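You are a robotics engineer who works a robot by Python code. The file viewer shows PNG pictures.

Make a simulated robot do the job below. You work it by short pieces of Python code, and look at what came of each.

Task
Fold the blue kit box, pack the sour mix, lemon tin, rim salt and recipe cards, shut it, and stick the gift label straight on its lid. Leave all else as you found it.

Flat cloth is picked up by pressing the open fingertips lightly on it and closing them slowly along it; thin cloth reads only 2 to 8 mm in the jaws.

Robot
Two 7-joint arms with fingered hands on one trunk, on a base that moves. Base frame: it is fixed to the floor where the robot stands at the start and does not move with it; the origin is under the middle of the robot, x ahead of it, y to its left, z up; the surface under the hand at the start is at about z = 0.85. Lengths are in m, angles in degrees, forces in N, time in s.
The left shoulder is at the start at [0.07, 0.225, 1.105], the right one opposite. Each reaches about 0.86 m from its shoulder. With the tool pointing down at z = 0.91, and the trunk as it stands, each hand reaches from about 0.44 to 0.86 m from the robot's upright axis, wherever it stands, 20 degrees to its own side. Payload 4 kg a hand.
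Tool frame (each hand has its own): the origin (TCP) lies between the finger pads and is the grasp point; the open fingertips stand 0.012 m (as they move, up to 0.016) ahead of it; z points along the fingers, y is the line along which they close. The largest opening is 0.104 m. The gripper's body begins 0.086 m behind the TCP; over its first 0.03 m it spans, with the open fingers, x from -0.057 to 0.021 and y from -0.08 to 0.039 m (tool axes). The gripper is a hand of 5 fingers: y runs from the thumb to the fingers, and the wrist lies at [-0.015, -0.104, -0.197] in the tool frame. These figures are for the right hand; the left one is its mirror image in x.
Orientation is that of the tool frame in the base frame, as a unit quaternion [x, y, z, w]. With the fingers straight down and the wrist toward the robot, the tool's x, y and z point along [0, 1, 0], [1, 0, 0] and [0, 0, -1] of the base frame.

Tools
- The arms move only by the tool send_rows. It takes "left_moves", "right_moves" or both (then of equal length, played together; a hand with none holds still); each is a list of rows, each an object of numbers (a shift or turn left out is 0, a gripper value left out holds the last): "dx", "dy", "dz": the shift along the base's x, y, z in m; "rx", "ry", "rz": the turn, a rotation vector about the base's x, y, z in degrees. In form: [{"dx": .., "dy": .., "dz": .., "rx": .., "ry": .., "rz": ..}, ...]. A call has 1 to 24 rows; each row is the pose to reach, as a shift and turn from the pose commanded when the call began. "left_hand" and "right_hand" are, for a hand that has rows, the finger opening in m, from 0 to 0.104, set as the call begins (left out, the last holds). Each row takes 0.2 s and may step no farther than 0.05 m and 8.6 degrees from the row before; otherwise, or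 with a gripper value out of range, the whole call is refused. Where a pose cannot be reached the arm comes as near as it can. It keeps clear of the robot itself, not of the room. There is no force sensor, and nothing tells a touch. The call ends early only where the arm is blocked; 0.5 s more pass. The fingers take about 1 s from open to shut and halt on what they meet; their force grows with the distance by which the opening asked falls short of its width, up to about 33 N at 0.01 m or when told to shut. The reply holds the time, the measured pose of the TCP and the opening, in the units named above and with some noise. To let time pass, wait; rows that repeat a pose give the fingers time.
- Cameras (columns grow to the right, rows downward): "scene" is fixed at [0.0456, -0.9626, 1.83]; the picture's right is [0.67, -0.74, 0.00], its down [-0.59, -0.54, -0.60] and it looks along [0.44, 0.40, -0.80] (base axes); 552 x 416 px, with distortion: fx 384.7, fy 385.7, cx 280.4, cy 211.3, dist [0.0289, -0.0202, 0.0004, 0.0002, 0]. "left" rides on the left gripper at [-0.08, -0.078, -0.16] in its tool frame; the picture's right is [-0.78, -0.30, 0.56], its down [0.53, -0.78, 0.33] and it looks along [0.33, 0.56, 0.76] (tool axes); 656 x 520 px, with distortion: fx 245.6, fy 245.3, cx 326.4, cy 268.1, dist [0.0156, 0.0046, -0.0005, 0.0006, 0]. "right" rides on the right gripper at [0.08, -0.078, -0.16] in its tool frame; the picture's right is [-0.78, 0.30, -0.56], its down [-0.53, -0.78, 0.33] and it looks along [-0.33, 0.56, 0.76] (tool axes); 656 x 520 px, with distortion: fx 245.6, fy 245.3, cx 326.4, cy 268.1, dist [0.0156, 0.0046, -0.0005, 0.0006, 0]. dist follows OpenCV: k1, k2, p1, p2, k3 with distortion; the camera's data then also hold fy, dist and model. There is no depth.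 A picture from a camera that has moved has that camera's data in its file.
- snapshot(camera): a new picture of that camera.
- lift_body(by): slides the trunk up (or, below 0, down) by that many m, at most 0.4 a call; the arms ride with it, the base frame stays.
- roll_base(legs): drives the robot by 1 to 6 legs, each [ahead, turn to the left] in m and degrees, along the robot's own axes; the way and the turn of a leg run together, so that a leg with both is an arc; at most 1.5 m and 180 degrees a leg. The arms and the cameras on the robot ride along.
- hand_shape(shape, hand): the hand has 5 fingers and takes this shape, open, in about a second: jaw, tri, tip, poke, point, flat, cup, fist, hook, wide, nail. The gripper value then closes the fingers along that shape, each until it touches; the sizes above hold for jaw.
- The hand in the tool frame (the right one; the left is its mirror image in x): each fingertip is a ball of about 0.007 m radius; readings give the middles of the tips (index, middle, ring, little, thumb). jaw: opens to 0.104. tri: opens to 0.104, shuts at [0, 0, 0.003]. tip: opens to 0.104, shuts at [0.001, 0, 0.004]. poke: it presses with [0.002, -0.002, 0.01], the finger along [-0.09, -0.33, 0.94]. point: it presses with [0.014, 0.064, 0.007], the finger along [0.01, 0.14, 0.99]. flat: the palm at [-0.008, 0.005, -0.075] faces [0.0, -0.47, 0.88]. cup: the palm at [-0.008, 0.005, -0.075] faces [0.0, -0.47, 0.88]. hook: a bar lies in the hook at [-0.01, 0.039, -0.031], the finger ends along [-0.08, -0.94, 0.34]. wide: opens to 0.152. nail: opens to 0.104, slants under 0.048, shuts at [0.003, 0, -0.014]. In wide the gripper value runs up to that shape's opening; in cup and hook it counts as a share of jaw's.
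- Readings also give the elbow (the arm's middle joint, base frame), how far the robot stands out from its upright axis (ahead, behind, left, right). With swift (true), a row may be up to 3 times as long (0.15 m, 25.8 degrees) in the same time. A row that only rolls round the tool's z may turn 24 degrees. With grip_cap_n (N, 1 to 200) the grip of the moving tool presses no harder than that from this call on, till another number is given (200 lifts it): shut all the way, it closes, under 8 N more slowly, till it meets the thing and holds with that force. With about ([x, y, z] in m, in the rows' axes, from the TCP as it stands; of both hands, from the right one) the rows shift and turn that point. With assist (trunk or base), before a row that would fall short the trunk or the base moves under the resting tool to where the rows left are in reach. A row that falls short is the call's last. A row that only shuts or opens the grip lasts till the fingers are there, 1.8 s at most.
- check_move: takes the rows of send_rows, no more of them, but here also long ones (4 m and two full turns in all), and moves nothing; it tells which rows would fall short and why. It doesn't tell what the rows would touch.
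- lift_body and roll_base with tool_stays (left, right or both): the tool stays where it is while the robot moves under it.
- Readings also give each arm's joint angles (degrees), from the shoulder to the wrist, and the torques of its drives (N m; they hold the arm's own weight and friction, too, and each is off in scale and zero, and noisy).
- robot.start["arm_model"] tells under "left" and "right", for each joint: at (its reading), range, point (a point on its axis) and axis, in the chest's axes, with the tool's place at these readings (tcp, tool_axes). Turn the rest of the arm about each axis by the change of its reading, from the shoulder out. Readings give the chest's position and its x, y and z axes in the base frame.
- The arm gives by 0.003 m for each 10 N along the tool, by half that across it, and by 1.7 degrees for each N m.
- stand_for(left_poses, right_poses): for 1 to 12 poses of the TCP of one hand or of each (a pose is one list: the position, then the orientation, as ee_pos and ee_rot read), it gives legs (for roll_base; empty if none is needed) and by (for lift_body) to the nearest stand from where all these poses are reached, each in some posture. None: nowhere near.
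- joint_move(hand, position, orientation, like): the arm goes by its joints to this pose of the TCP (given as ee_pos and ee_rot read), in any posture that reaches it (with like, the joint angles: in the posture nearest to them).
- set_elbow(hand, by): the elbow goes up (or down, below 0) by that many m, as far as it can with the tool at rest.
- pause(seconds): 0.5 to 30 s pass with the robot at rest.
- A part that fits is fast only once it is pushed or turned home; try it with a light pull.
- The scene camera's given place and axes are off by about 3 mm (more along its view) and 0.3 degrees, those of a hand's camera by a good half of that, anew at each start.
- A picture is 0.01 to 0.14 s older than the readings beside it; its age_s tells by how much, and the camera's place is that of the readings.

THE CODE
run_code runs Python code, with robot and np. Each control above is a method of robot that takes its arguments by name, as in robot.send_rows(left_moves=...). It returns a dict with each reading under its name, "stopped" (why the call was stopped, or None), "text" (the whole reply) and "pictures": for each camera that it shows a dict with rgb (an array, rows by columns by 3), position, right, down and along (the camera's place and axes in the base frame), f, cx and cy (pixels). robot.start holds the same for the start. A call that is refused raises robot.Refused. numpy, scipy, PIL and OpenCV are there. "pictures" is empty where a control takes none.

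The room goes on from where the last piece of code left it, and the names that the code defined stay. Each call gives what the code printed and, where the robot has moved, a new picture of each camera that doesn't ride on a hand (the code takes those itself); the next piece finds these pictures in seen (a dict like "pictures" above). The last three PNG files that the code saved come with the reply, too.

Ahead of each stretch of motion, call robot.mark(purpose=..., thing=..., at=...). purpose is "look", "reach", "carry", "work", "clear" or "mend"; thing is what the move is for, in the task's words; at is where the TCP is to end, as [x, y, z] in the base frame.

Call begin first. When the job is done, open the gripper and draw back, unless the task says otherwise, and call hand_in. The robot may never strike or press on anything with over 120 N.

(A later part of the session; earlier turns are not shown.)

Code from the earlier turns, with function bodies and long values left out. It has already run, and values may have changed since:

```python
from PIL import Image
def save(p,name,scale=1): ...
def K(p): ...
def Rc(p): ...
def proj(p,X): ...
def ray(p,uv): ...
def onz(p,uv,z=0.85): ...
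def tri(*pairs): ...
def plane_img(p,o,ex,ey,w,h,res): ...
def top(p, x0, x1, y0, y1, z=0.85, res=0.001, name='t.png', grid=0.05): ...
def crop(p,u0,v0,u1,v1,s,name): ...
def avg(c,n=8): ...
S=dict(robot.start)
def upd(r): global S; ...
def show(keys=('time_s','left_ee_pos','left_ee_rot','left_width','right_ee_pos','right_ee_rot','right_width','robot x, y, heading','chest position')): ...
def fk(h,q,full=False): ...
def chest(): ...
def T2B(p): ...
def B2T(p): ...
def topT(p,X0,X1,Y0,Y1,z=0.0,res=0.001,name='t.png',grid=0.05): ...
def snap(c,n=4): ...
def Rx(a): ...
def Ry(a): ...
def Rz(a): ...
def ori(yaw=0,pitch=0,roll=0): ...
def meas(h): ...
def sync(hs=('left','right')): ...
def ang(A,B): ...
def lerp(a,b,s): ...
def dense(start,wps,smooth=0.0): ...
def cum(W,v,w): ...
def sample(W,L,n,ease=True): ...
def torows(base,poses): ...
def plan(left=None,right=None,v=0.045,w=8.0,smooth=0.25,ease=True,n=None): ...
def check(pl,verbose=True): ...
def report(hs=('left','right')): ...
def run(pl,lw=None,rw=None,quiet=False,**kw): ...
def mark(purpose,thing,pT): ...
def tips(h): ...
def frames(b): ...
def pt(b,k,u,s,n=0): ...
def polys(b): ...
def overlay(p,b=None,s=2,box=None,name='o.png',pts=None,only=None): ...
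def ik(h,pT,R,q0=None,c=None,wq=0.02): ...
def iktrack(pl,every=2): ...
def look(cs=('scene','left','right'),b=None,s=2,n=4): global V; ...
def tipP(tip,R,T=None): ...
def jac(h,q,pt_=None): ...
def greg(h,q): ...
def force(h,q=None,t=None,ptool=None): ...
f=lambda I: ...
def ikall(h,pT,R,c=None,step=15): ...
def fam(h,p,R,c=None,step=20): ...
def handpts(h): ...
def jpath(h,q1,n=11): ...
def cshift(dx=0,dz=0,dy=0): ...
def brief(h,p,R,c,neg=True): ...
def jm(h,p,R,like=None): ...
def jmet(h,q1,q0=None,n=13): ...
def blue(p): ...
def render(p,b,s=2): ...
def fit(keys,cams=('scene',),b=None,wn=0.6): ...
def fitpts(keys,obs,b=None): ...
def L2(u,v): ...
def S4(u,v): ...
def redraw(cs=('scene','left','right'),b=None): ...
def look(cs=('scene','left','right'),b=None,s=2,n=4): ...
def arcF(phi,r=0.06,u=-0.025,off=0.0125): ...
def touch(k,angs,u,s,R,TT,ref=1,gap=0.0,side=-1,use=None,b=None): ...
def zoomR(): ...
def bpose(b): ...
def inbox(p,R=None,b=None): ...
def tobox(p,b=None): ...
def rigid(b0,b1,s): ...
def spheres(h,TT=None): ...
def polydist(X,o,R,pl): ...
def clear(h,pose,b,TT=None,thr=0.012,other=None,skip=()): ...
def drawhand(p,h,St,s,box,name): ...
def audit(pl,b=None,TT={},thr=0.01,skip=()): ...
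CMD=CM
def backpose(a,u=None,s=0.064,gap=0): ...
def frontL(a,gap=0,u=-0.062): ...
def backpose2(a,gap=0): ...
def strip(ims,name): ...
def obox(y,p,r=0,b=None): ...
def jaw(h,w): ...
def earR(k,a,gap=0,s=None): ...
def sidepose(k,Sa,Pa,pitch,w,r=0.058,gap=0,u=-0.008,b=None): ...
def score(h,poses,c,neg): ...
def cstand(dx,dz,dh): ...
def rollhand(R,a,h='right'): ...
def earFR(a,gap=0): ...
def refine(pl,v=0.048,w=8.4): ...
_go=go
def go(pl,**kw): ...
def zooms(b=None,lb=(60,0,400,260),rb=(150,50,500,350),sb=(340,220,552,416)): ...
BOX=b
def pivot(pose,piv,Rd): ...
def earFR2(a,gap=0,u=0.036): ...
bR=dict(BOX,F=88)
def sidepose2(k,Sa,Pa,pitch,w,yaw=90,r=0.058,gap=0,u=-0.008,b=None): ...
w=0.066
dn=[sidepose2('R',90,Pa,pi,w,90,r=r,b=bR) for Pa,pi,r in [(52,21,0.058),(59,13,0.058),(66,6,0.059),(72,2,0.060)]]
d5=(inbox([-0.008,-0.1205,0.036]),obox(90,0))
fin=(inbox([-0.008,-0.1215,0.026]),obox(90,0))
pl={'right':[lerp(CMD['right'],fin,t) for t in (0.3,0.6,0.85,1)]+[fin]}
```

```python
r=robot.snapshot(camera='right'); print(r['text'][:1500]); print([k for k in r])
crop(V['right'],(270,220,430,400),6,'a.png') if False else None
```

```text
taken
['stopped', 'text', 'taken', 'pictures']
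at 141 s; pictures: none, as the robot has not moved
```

```python
p=snap('right'); pose=meas('right')
pts=[pose[0]+pose[1]@np.array([0,y,0.0027]) for y in (-0.041,-0.025,-0.0125)]
overlay(p,None,5,(240,200,460,420),'right.png',pts=pts)
print(S['text'][:1800])
```

```text
time_s: 138.7
left_ee_pos: [0.5343, -0.8588, 0.8907]
left_ee_rot: [0.956, -0.111, 0.12, -0.242]
left_width: 0.0
left_shape: flat
left_fingertips: [[-0.0121, 0.0978, -0.0249], [0.0099, 0.1062, -0.0192], [0.033, 0.097, -0.024], [0.0548, 0.0764, -0.0355], [-0.0399, 0.0571, -0.0467]]
left_joint angles: [74.0, 18.4, -96.6, 81.0, 71.0, -65.1, -29.2]
left_joint torques: [12.58, 2.01, 1.72, -0.73, -0.25, -0.67, -0.08]
left_elbow: [0.4158, -0.5738, 1.1925]
right_ee_pos: [0.4877, -1.064, 0.8766]
right_ee_rot: [0.183, 0.983, 0.001, 0.0]
right_width: 0.0548
right_shape: jaw
right_fingertips: [[0.007, 0.0395, 0.0038], [-0.0113, 0.0411, 0.0026], [-0.0282, 0.039, -0.0001], [-0.0435, 0.0306, -0.012], [0.0008, -0.0269, 0.0027]]
right_joint angles: [33.6, 30.1, -33.7, 82.1, -108.0, 76.1, 123.0]
right_joint torques: [12.76, 4.44, 4.89, 4.56, 0.29, -0.27, -0.04]
right_elbow: [0.1596, -1.23, 1.0487]
right joints allow a turn about the tool's z of: [50.0, -330.0]
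trunk travel left (down, up): [-0.776, 0.164]
robot x, y, heading: [-0.0108, -0.812, -10.5]
stands out: [0.602, 0.27, 0.38, 0.459]
chest position: [-0.0121, -0.809, 1.2805]
chest axes: [[0.9833, -0.1821, 0.0011], [0.1821, 0.9833, -0.0002], [-0.0011, 0.0004, 1.0]]
at 141 s; pictures: right.png
```

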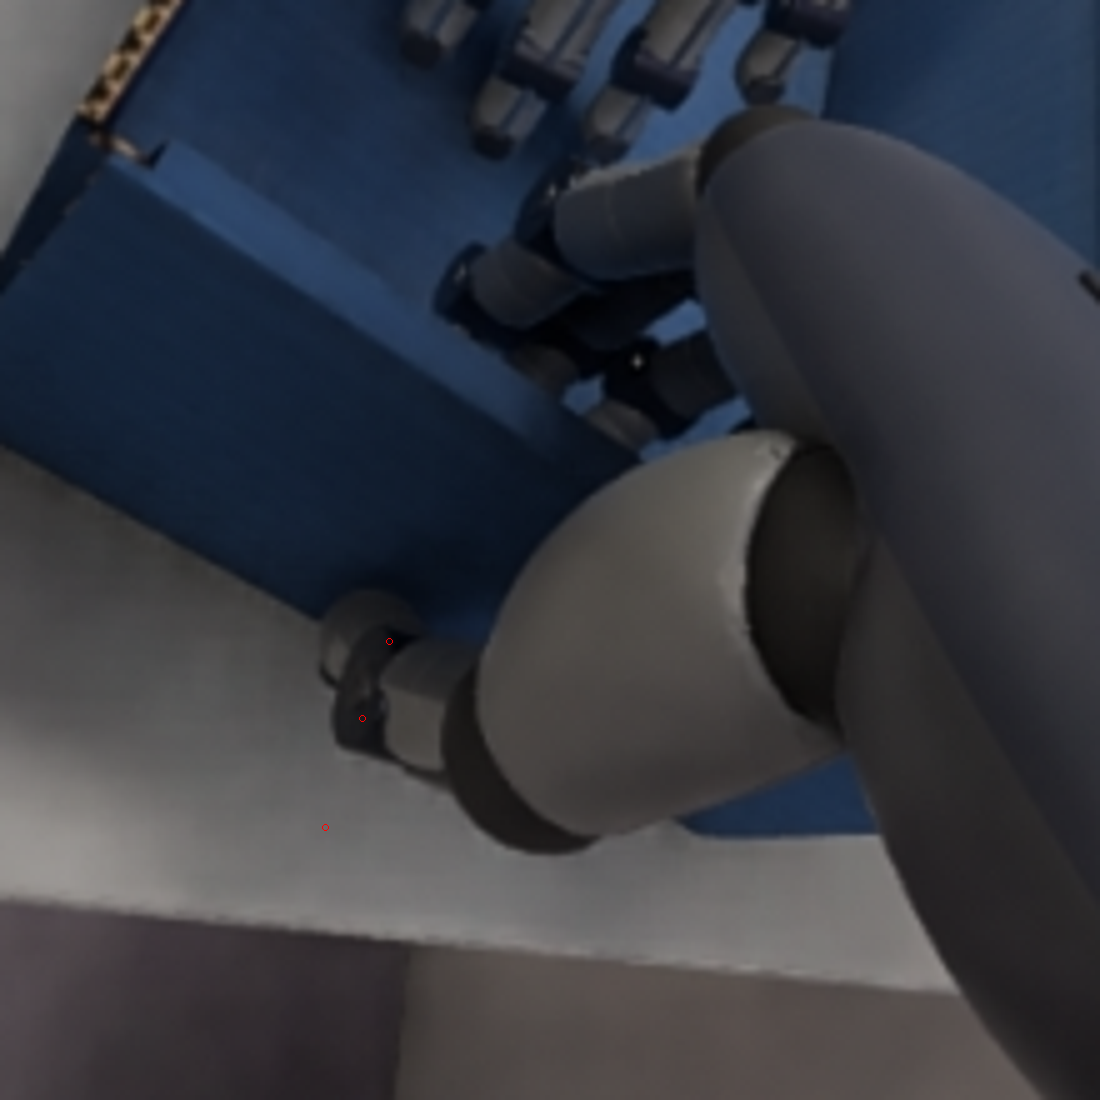

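```python
upd(robot.pause(seconds=1.0)); report(); print(S['right_fingertips'], S['time_s'])
print(force('left'),force('right'))
look(b=BOX)
```

```text
left T [0.1469 0.2602 0.0427] err mm [-0.8 -3.   6.2] ang 2.2 w 0.0 q [74.0, 18.5, -96.5, 81.1, 71.0, -65.0, -29.2] tq [11.92, 0.9, 1.27, -0.59, 0.02, -0.66, -0.09]
right T [0.1209 0.0466 0.0241] err mm [-1.3 -2.3 -1.9] ang 0.3 w 0.0365 q [33.6, 30.2, -33.7, 82.0, -108.1, 76.1, 123.0] tq [13.64, 1.07, 4.88, 6.26, 1.29, -0.91, -0.03]
[[0.0063, 0.0308, 0.0034], [-0.0114, 0.0338, 0.0038], [-0.0278, 0.033, 0.0003], [-0.0416, 0.0334, -0.0114], [0.001, -0.0105, 0.0003]] 142.2
[-0.4 -3.3 12.2] [-1.6 -4.2 -0.8]
at 142 s; pictures: scene, scene.png, left.png, right.png
```

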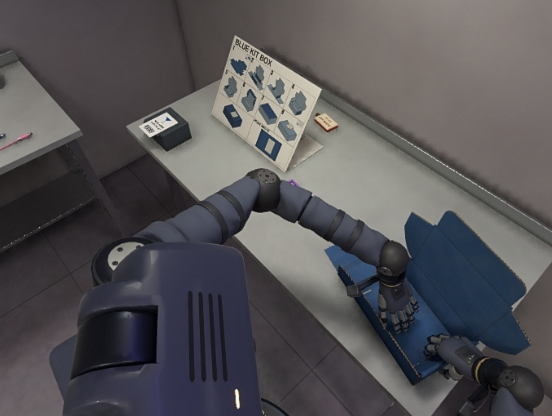

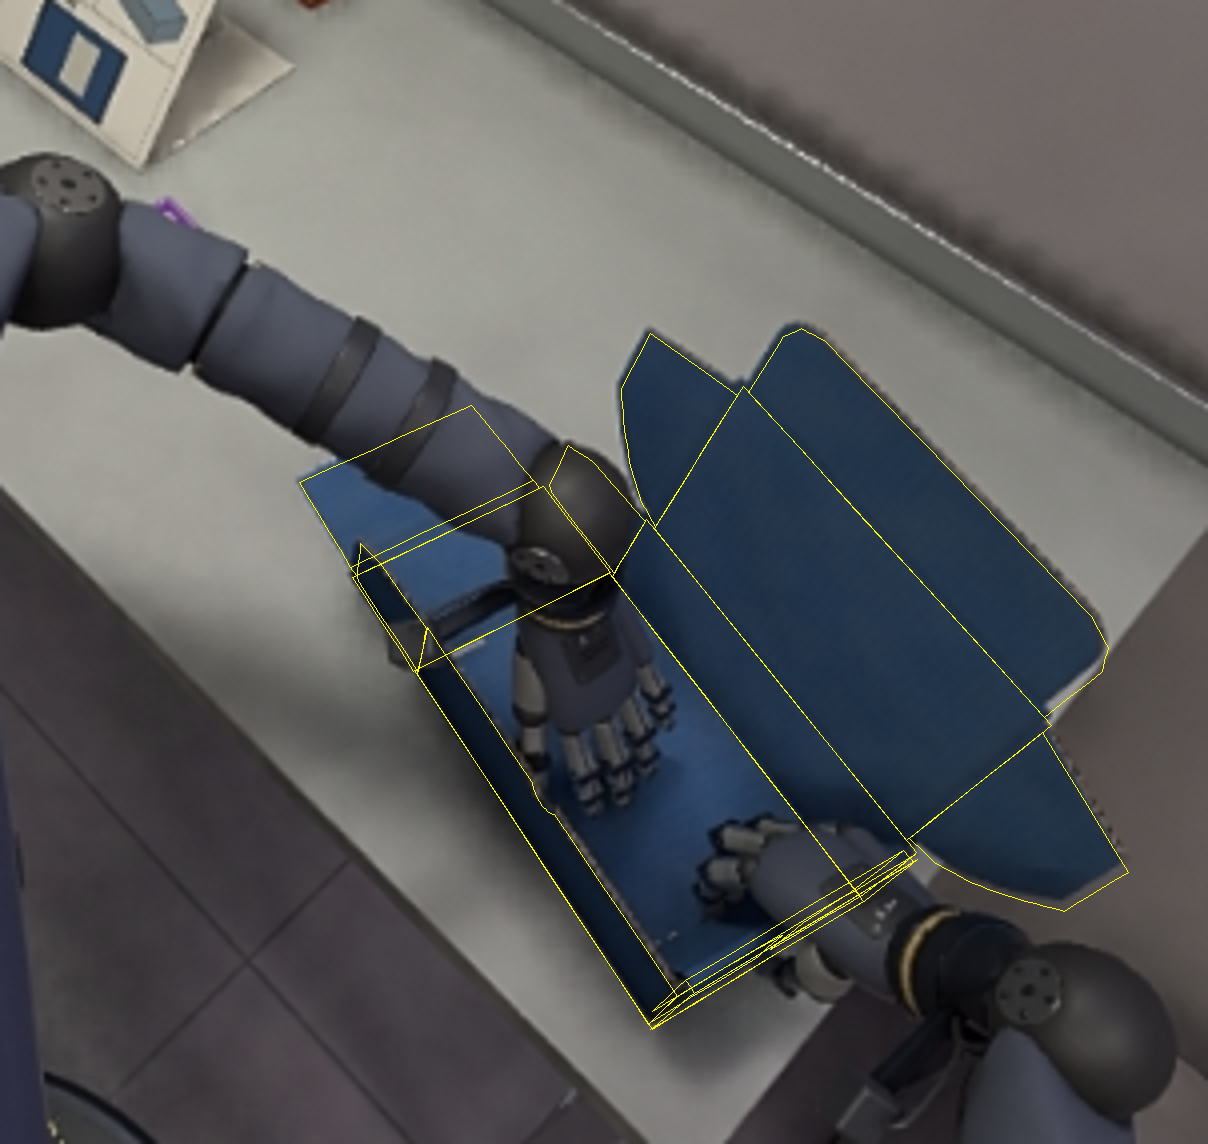

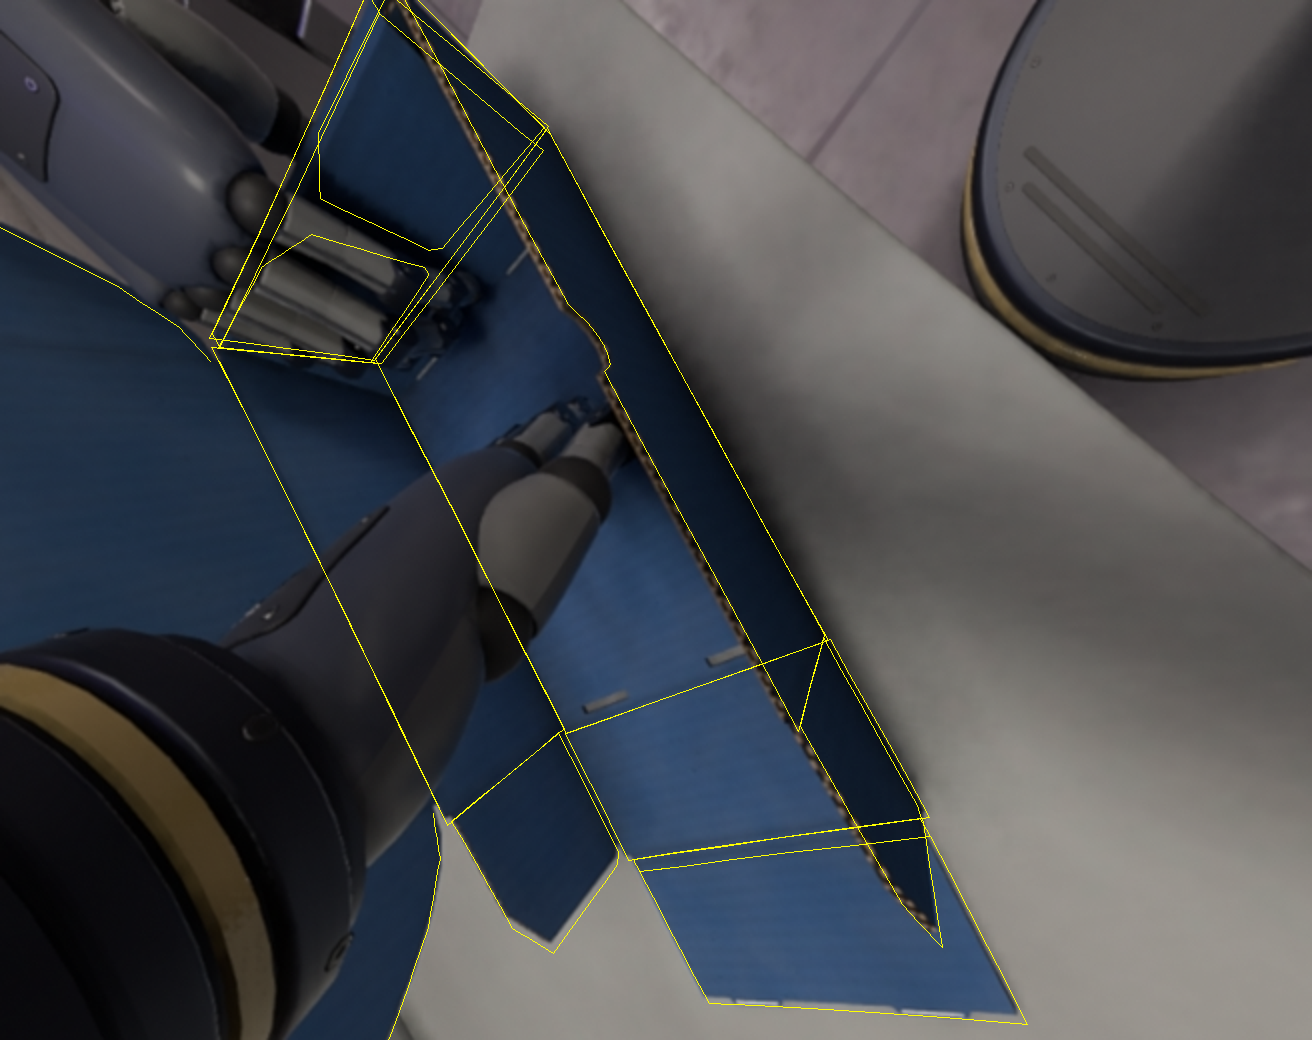

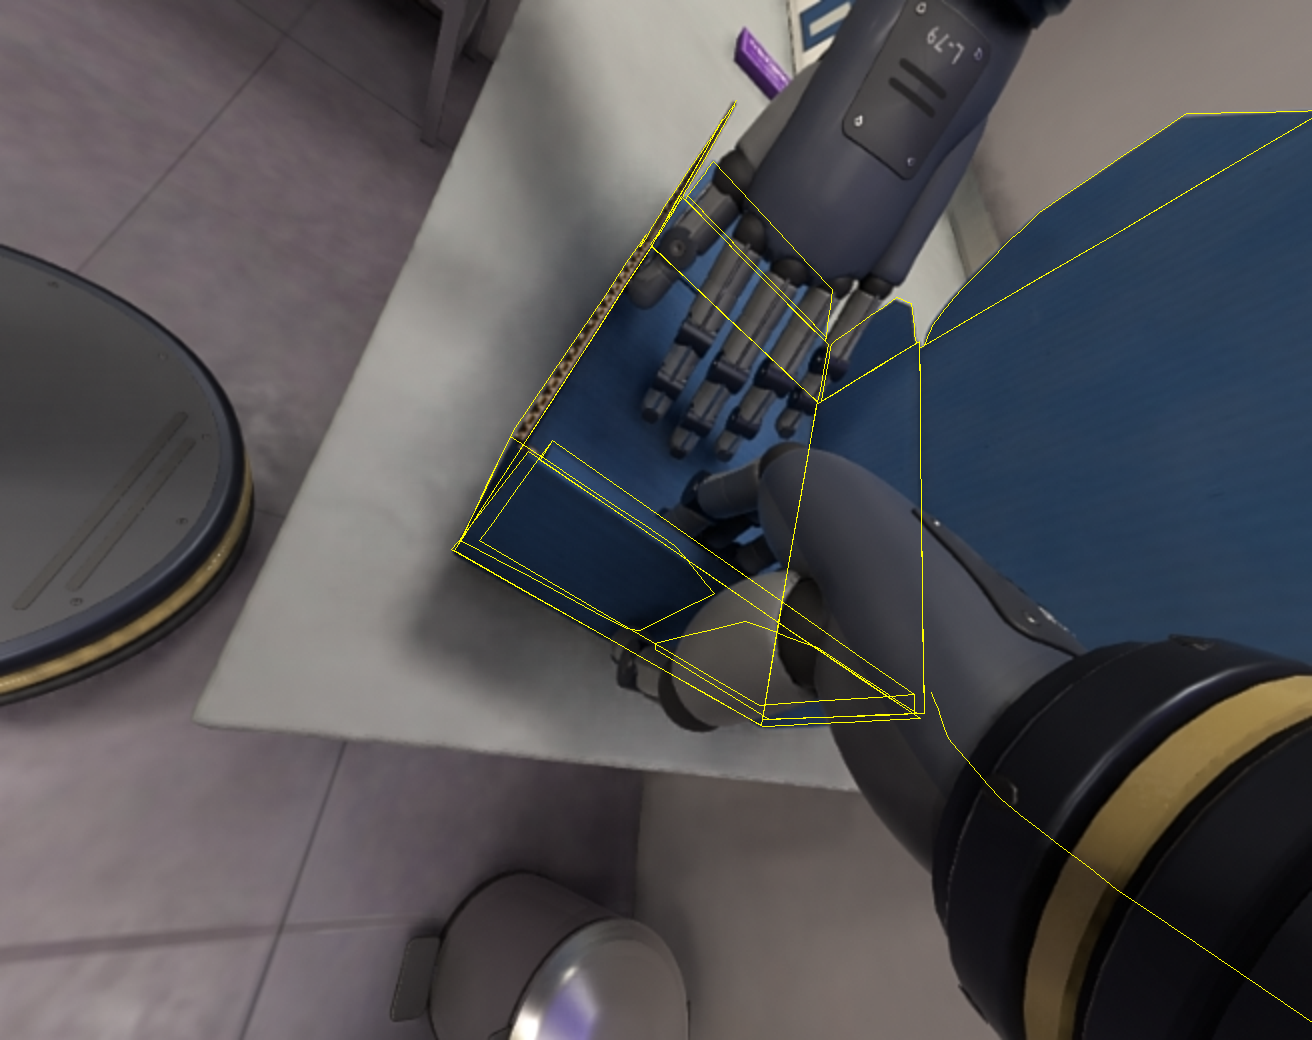

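```python
p=snap('left'); 
a=overlay(p,None,6,(150,60,330,230),None); b_=overlay(V['left'],None,6,(150,60,330,230),None)
im=Image.new('RGB',(a.width*2,a.height)); im.paste(b_,(0,0)); im.paste(a,(a.width,0)); 
im=Image.fromarray((255*(np.asarray(im)/255.)**0.6).astype(np.uint8)); im.save('left.png')
```

```text
at 142 s; pictures: none, as the robot has not moved
```

```python
im.save('cmp.png'); print(im.size)
import os; print(os.getcwd())
```

```text
(2160, 1020)
/workdir/runs/start0
at 142 s; pictures: none, as the robot has not moved
```

View /workdir/runs/start0/cmp.png

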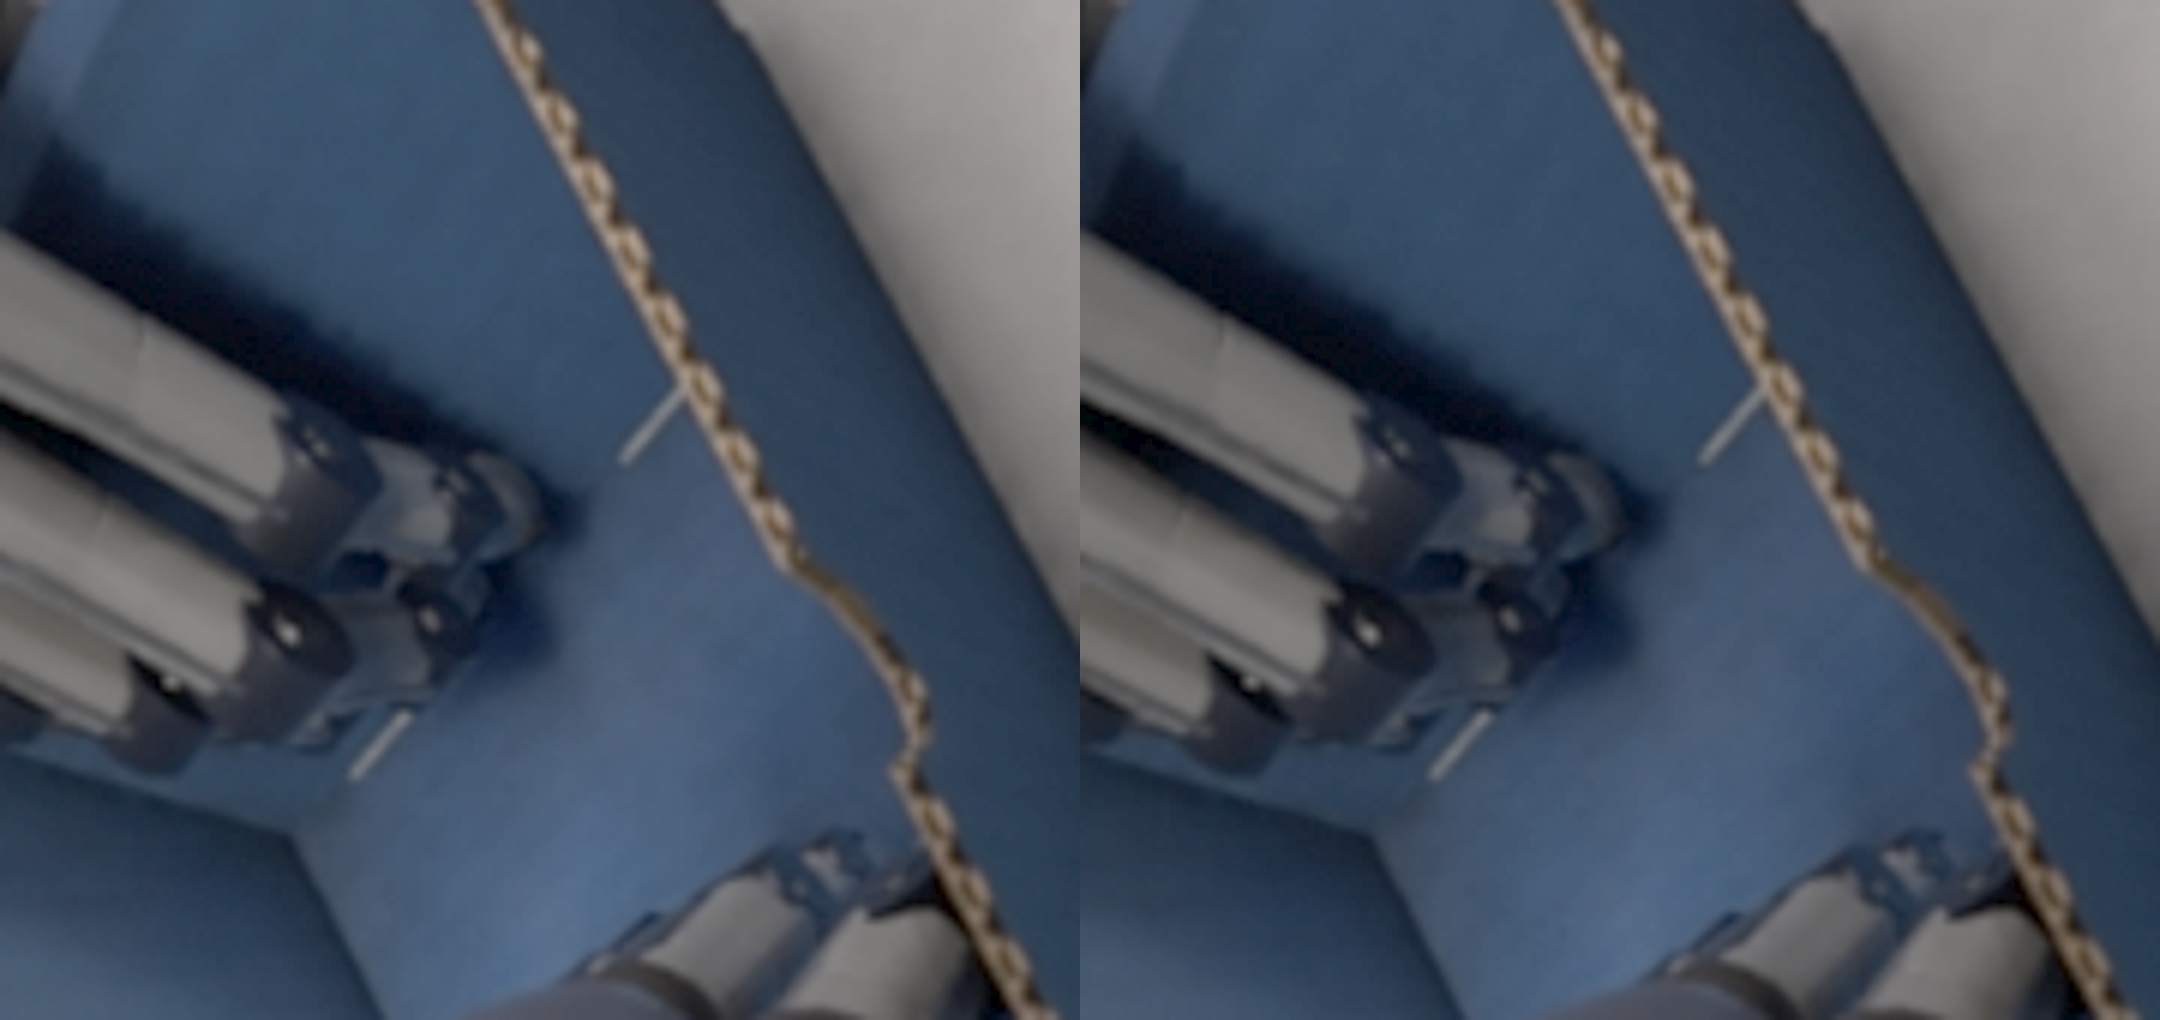

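```python
mark('work','tabs of the right inner wall',fin[0])
_go({'right':[fin]},rw=0.008,grip_cap_n=200)
print(S['right_fingertips'], S['time_s'])
print(force('left'),force('right'))
look(b=BOX)
```

```text
right T [0.1208 0.0463 0.0241] err mm [-1.4 -2.6 -1.9] ang 0.2 w 0.032 q [33.6, 30.2, -33.7, 82.0, -108.1, 76.2, 123.0] tq [13.9, 0.54, 4.67, 6.25, 1.39, -1.04, -0.01]
[[0.0061, 0.0294, 0.004], [-0.011, 0.0312, 0.0027], [-0.0266, 0.0286, -0.0007], [-0.0423, 0.0304, -0.0121], [0.0, -0.0076, 0.0009]] 143.0
[-0.2 -2.6 12. ] [-2.1 -5.  -0.5]
at 143 s; pictures: scene, scene.png, left.png, right.png
```

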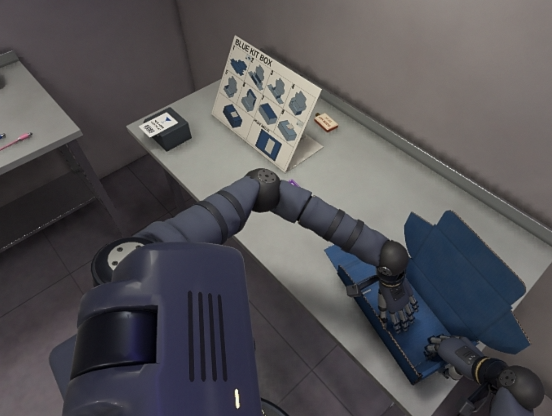

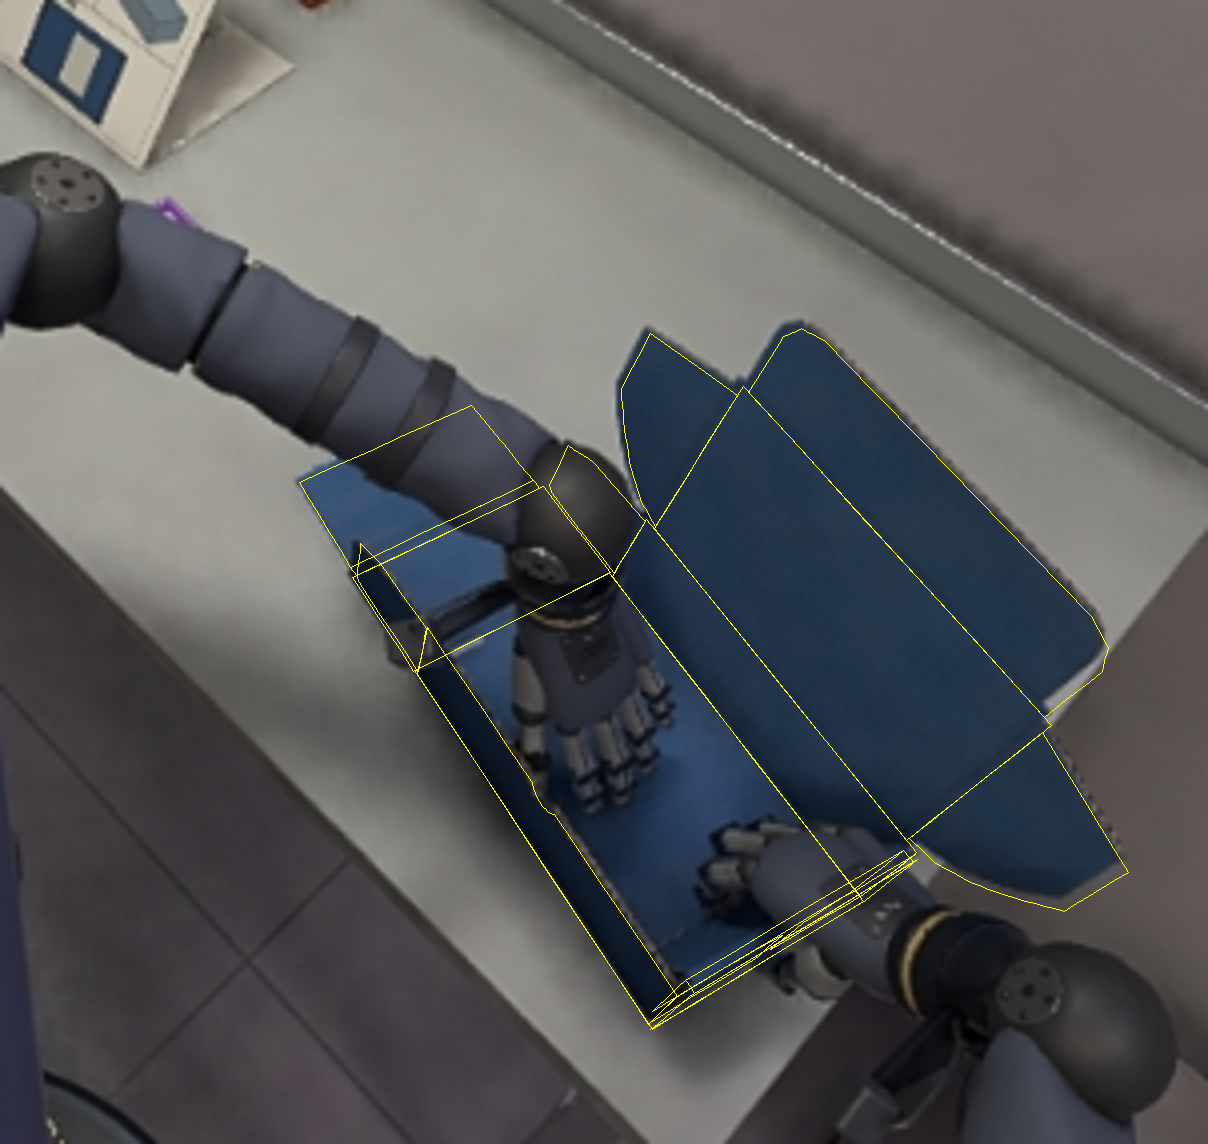

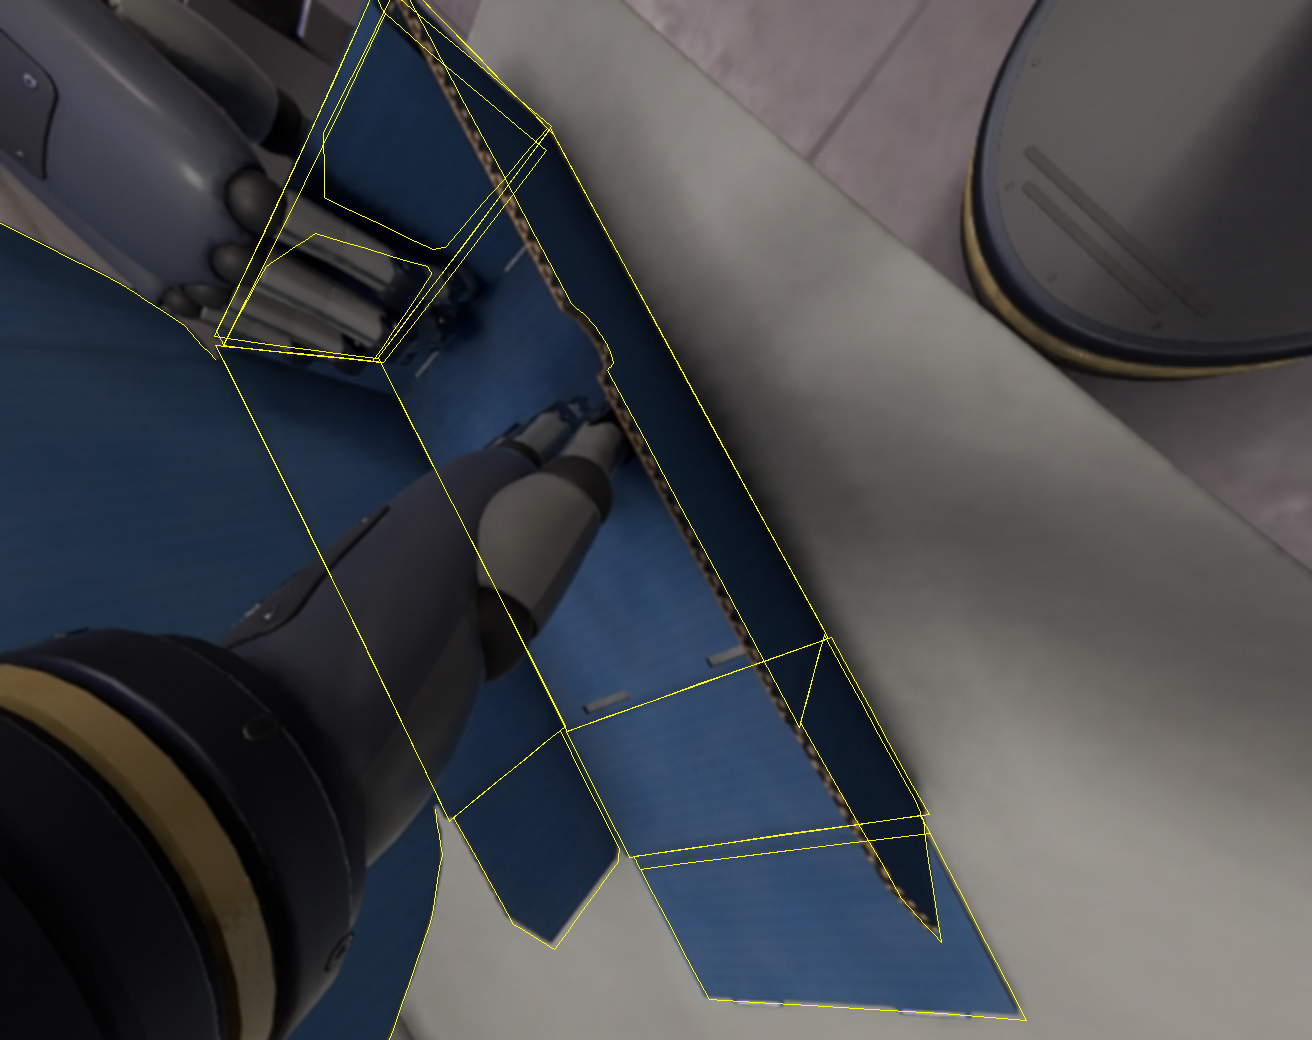

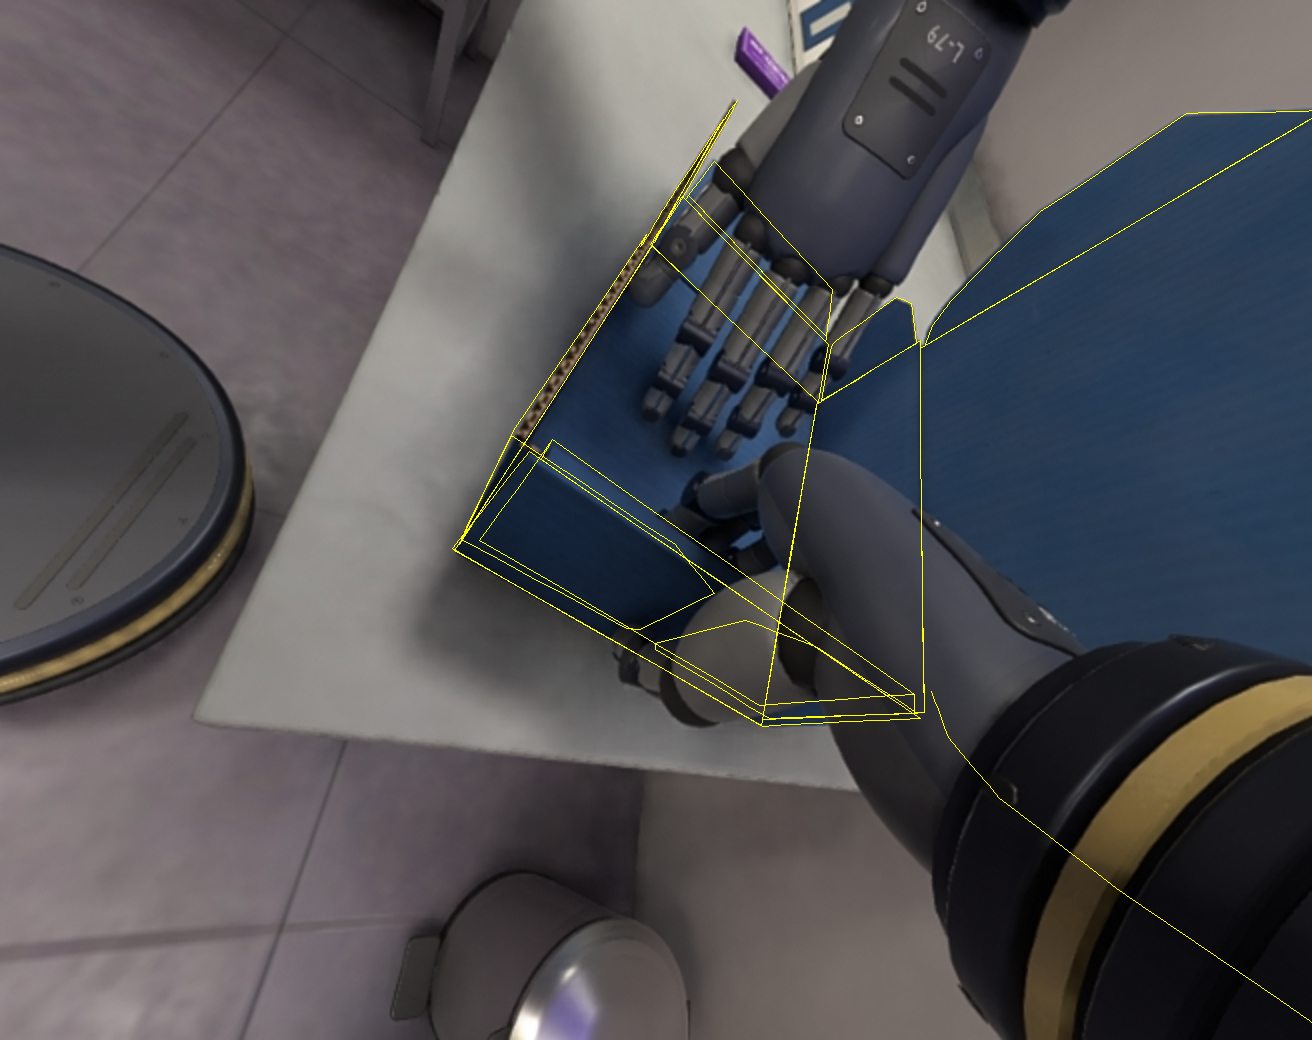

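```python
Rb=Rz(BOX['yaw'])
f2=(fin[0]+Rb@[0,-0.016,-0.001],fin[1])
mark('work','tabs of the right inner wall',f2[0])
_go({'right':[lerp(fin,f2,t) for t in (0.3,0.65,1)]})
print(S['right_fingertips'], np.round([tobox(t) for t in tips('right')],4))
print(force('left'),force('right'))
look(b=BOX)
```

```text
right T [0.1186 0.0369 0.0239] err mm [ 0.6  3.4 -1.1] ang 0.5 w 0.0264 q [32.7, 31.7, -32.8, 82.2, -106.5, 76.2, 121.2] tq [14.08, 5.85, 6.26, 4.47, 0.14, -0.35, -0.07]
[[0.0058, 0.0273, 0.0028], [-0.0106, 0.0286, 0.0027], [-0.0263, 0.028, -0.0002], [-0.0416, 0.0273, -0.0119], [0.0014, -0.001, 0.0005]] [[-0.0142 -0.1068  0.0213]
 [ 0.0022 -0.1054  0.0214]
 [ 0.0179 -0.106   0.0243]
 [ 0.0332 -0.1068  0.036 ]
 [-0.0098 -0.1351  0.0234]]
[-0.5 -4.6  9.8] [-0.8  3.2 -1.9]
at 145 s; pictures: scene, scene.png, left.png, right.png
```

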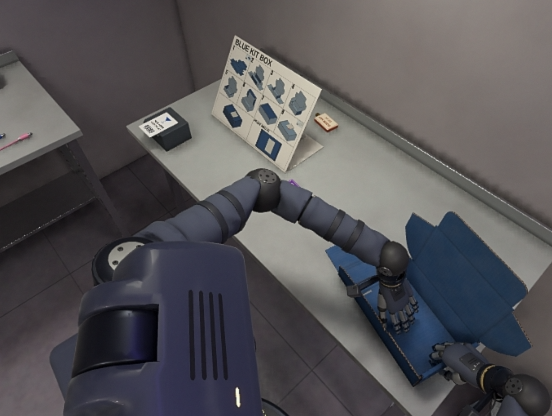

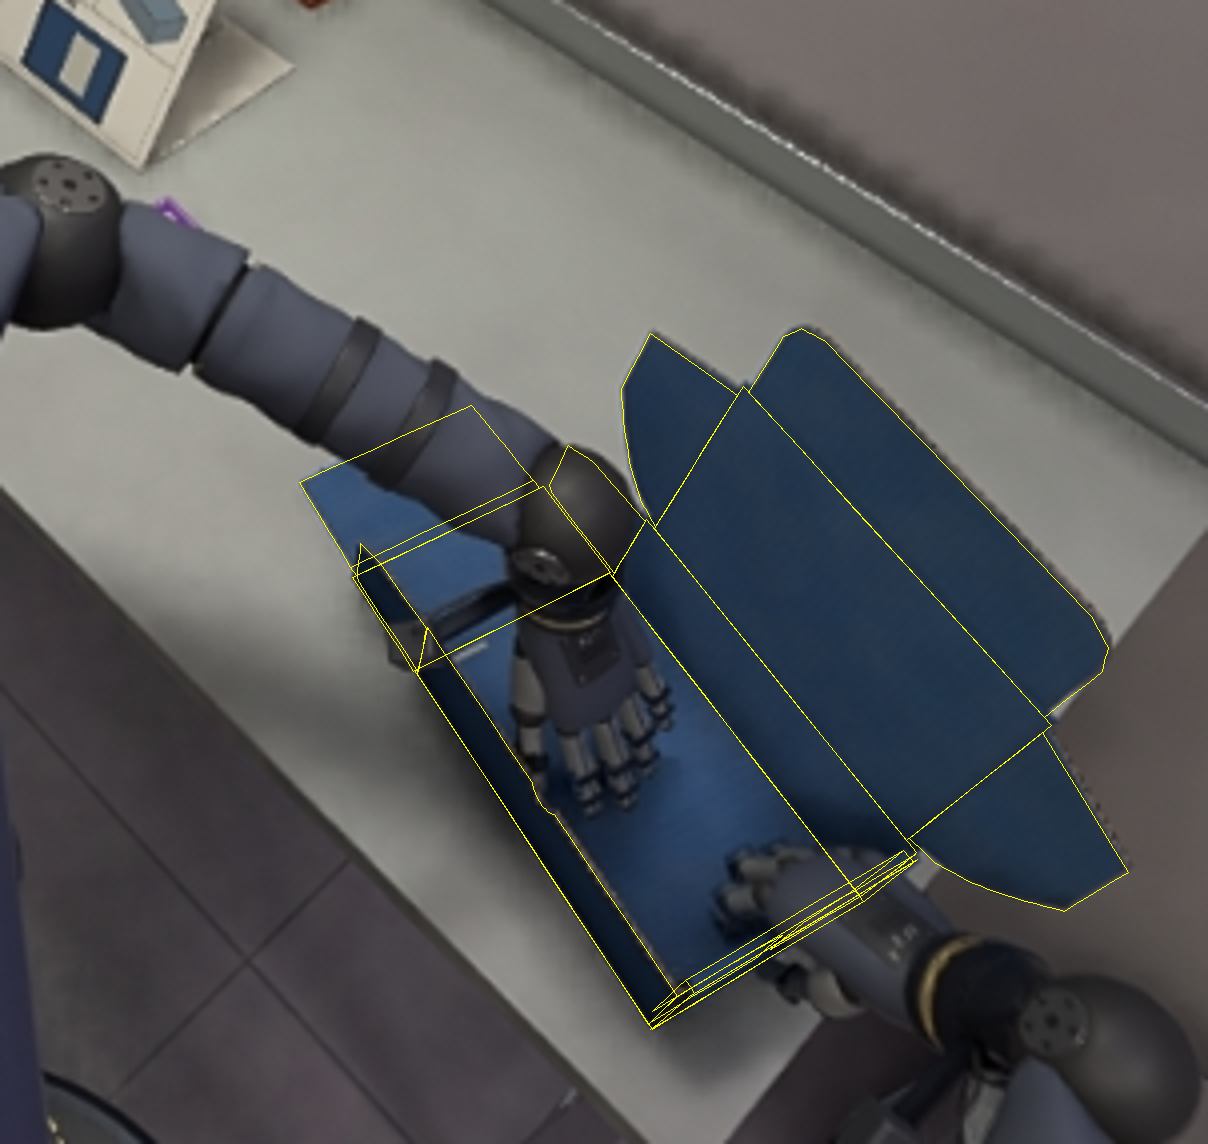

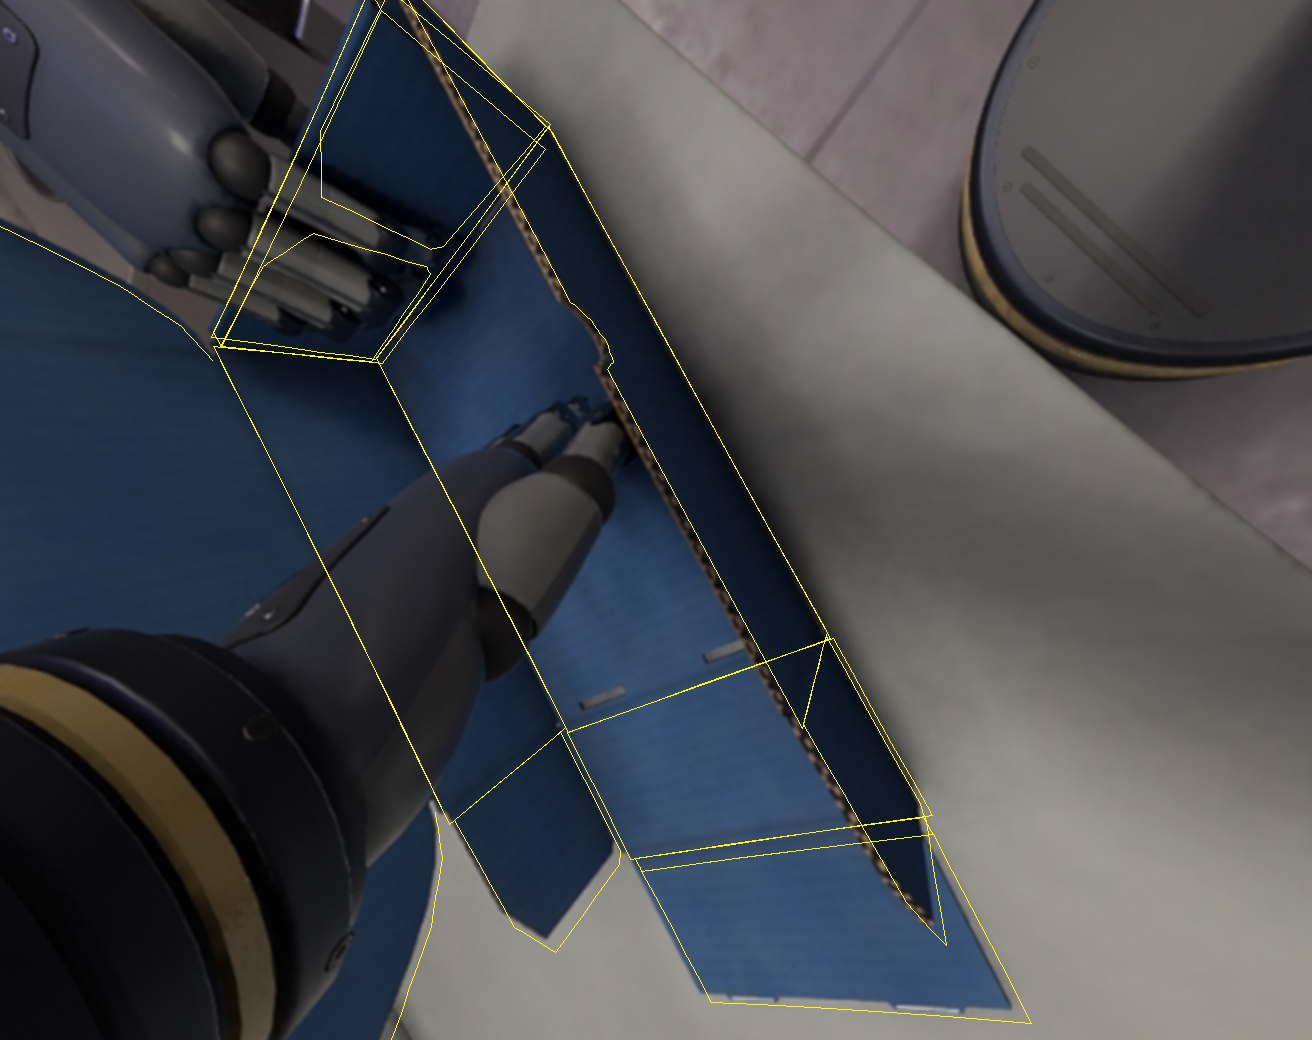

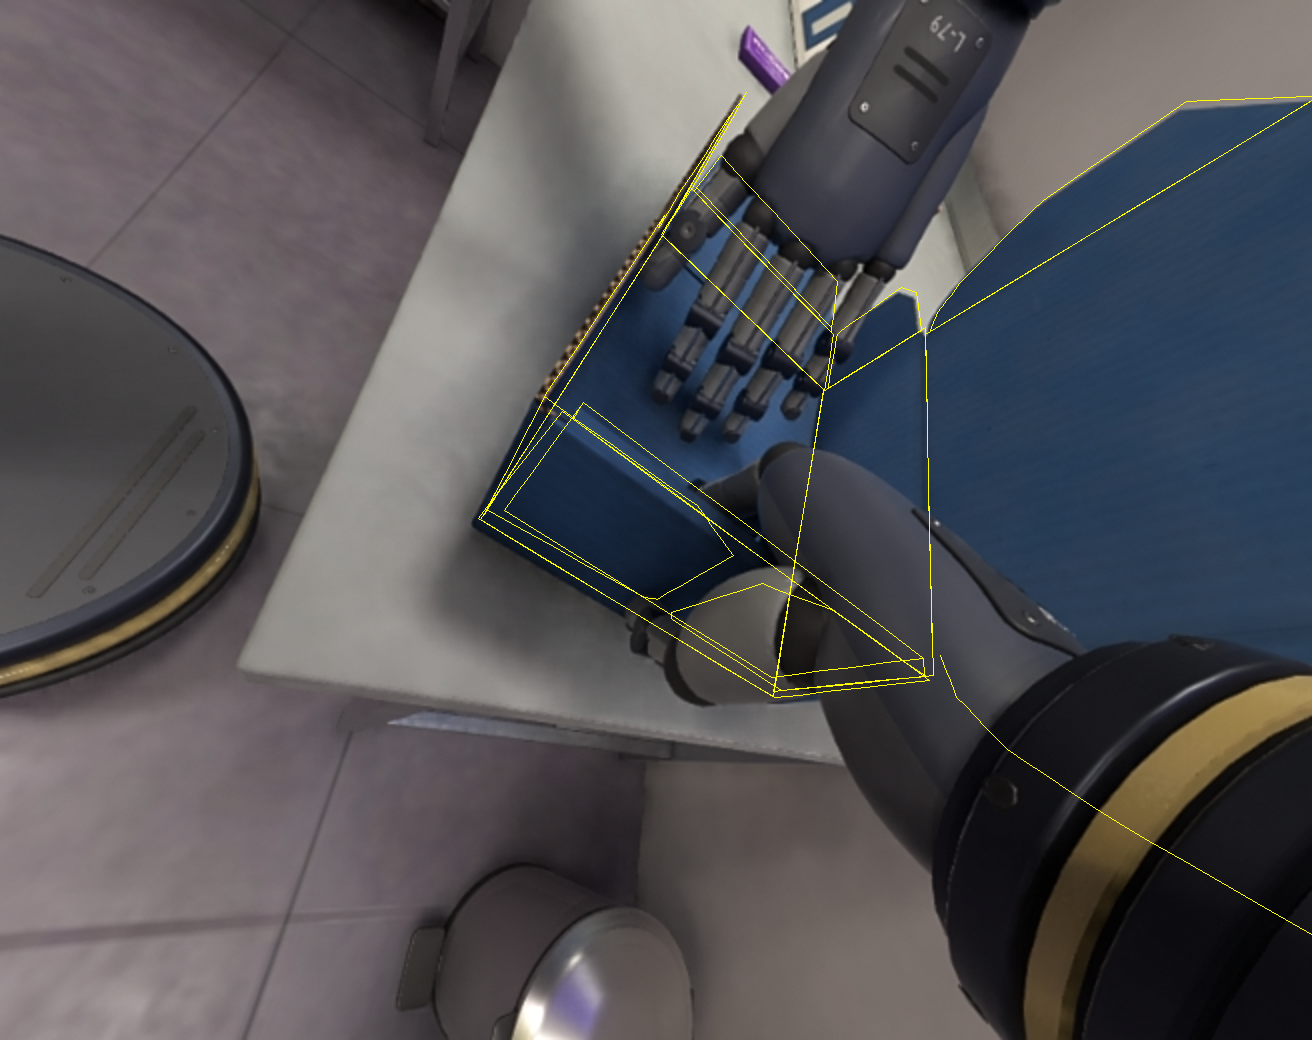

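```python
def gam(im,g=0.6): return Image.fromarray((255*(np.asarray(im)/255.)**g).astype(np.uint8))
def zoom(c,box,s,name,b=None,g=0.6,pts=None,only=None,n=8):
    p=V[c] if isinstance(c,str) else c
    gam(overlay(p,b,s,box,None,pts,only),g).save(name)
obs=[('left','IL',-0.076,0.0735,L2(1011,1008)),('left','IL',0.076,0.0735,L2(701,993)),('left','BL',0.061,0.077,L2(547,938))]
b=fitpts(['x','y','yaw'],obs)
V['left']=snap('left',10)
zoom('left',(140,40,320,220),6,'a.png',g=0.5)
zoom('left',(140,40,320,220),6,'b.png',b,g=0.5,only=['IR','base','PR'])
```

```text
{'x': 0.1611, 'y': 0.16, 'yaw': -16.0} [ 0.5 -0.2 -0.9 -2.1 -0.   2.1]
at 145 s; pictures: a.png, b.png
```

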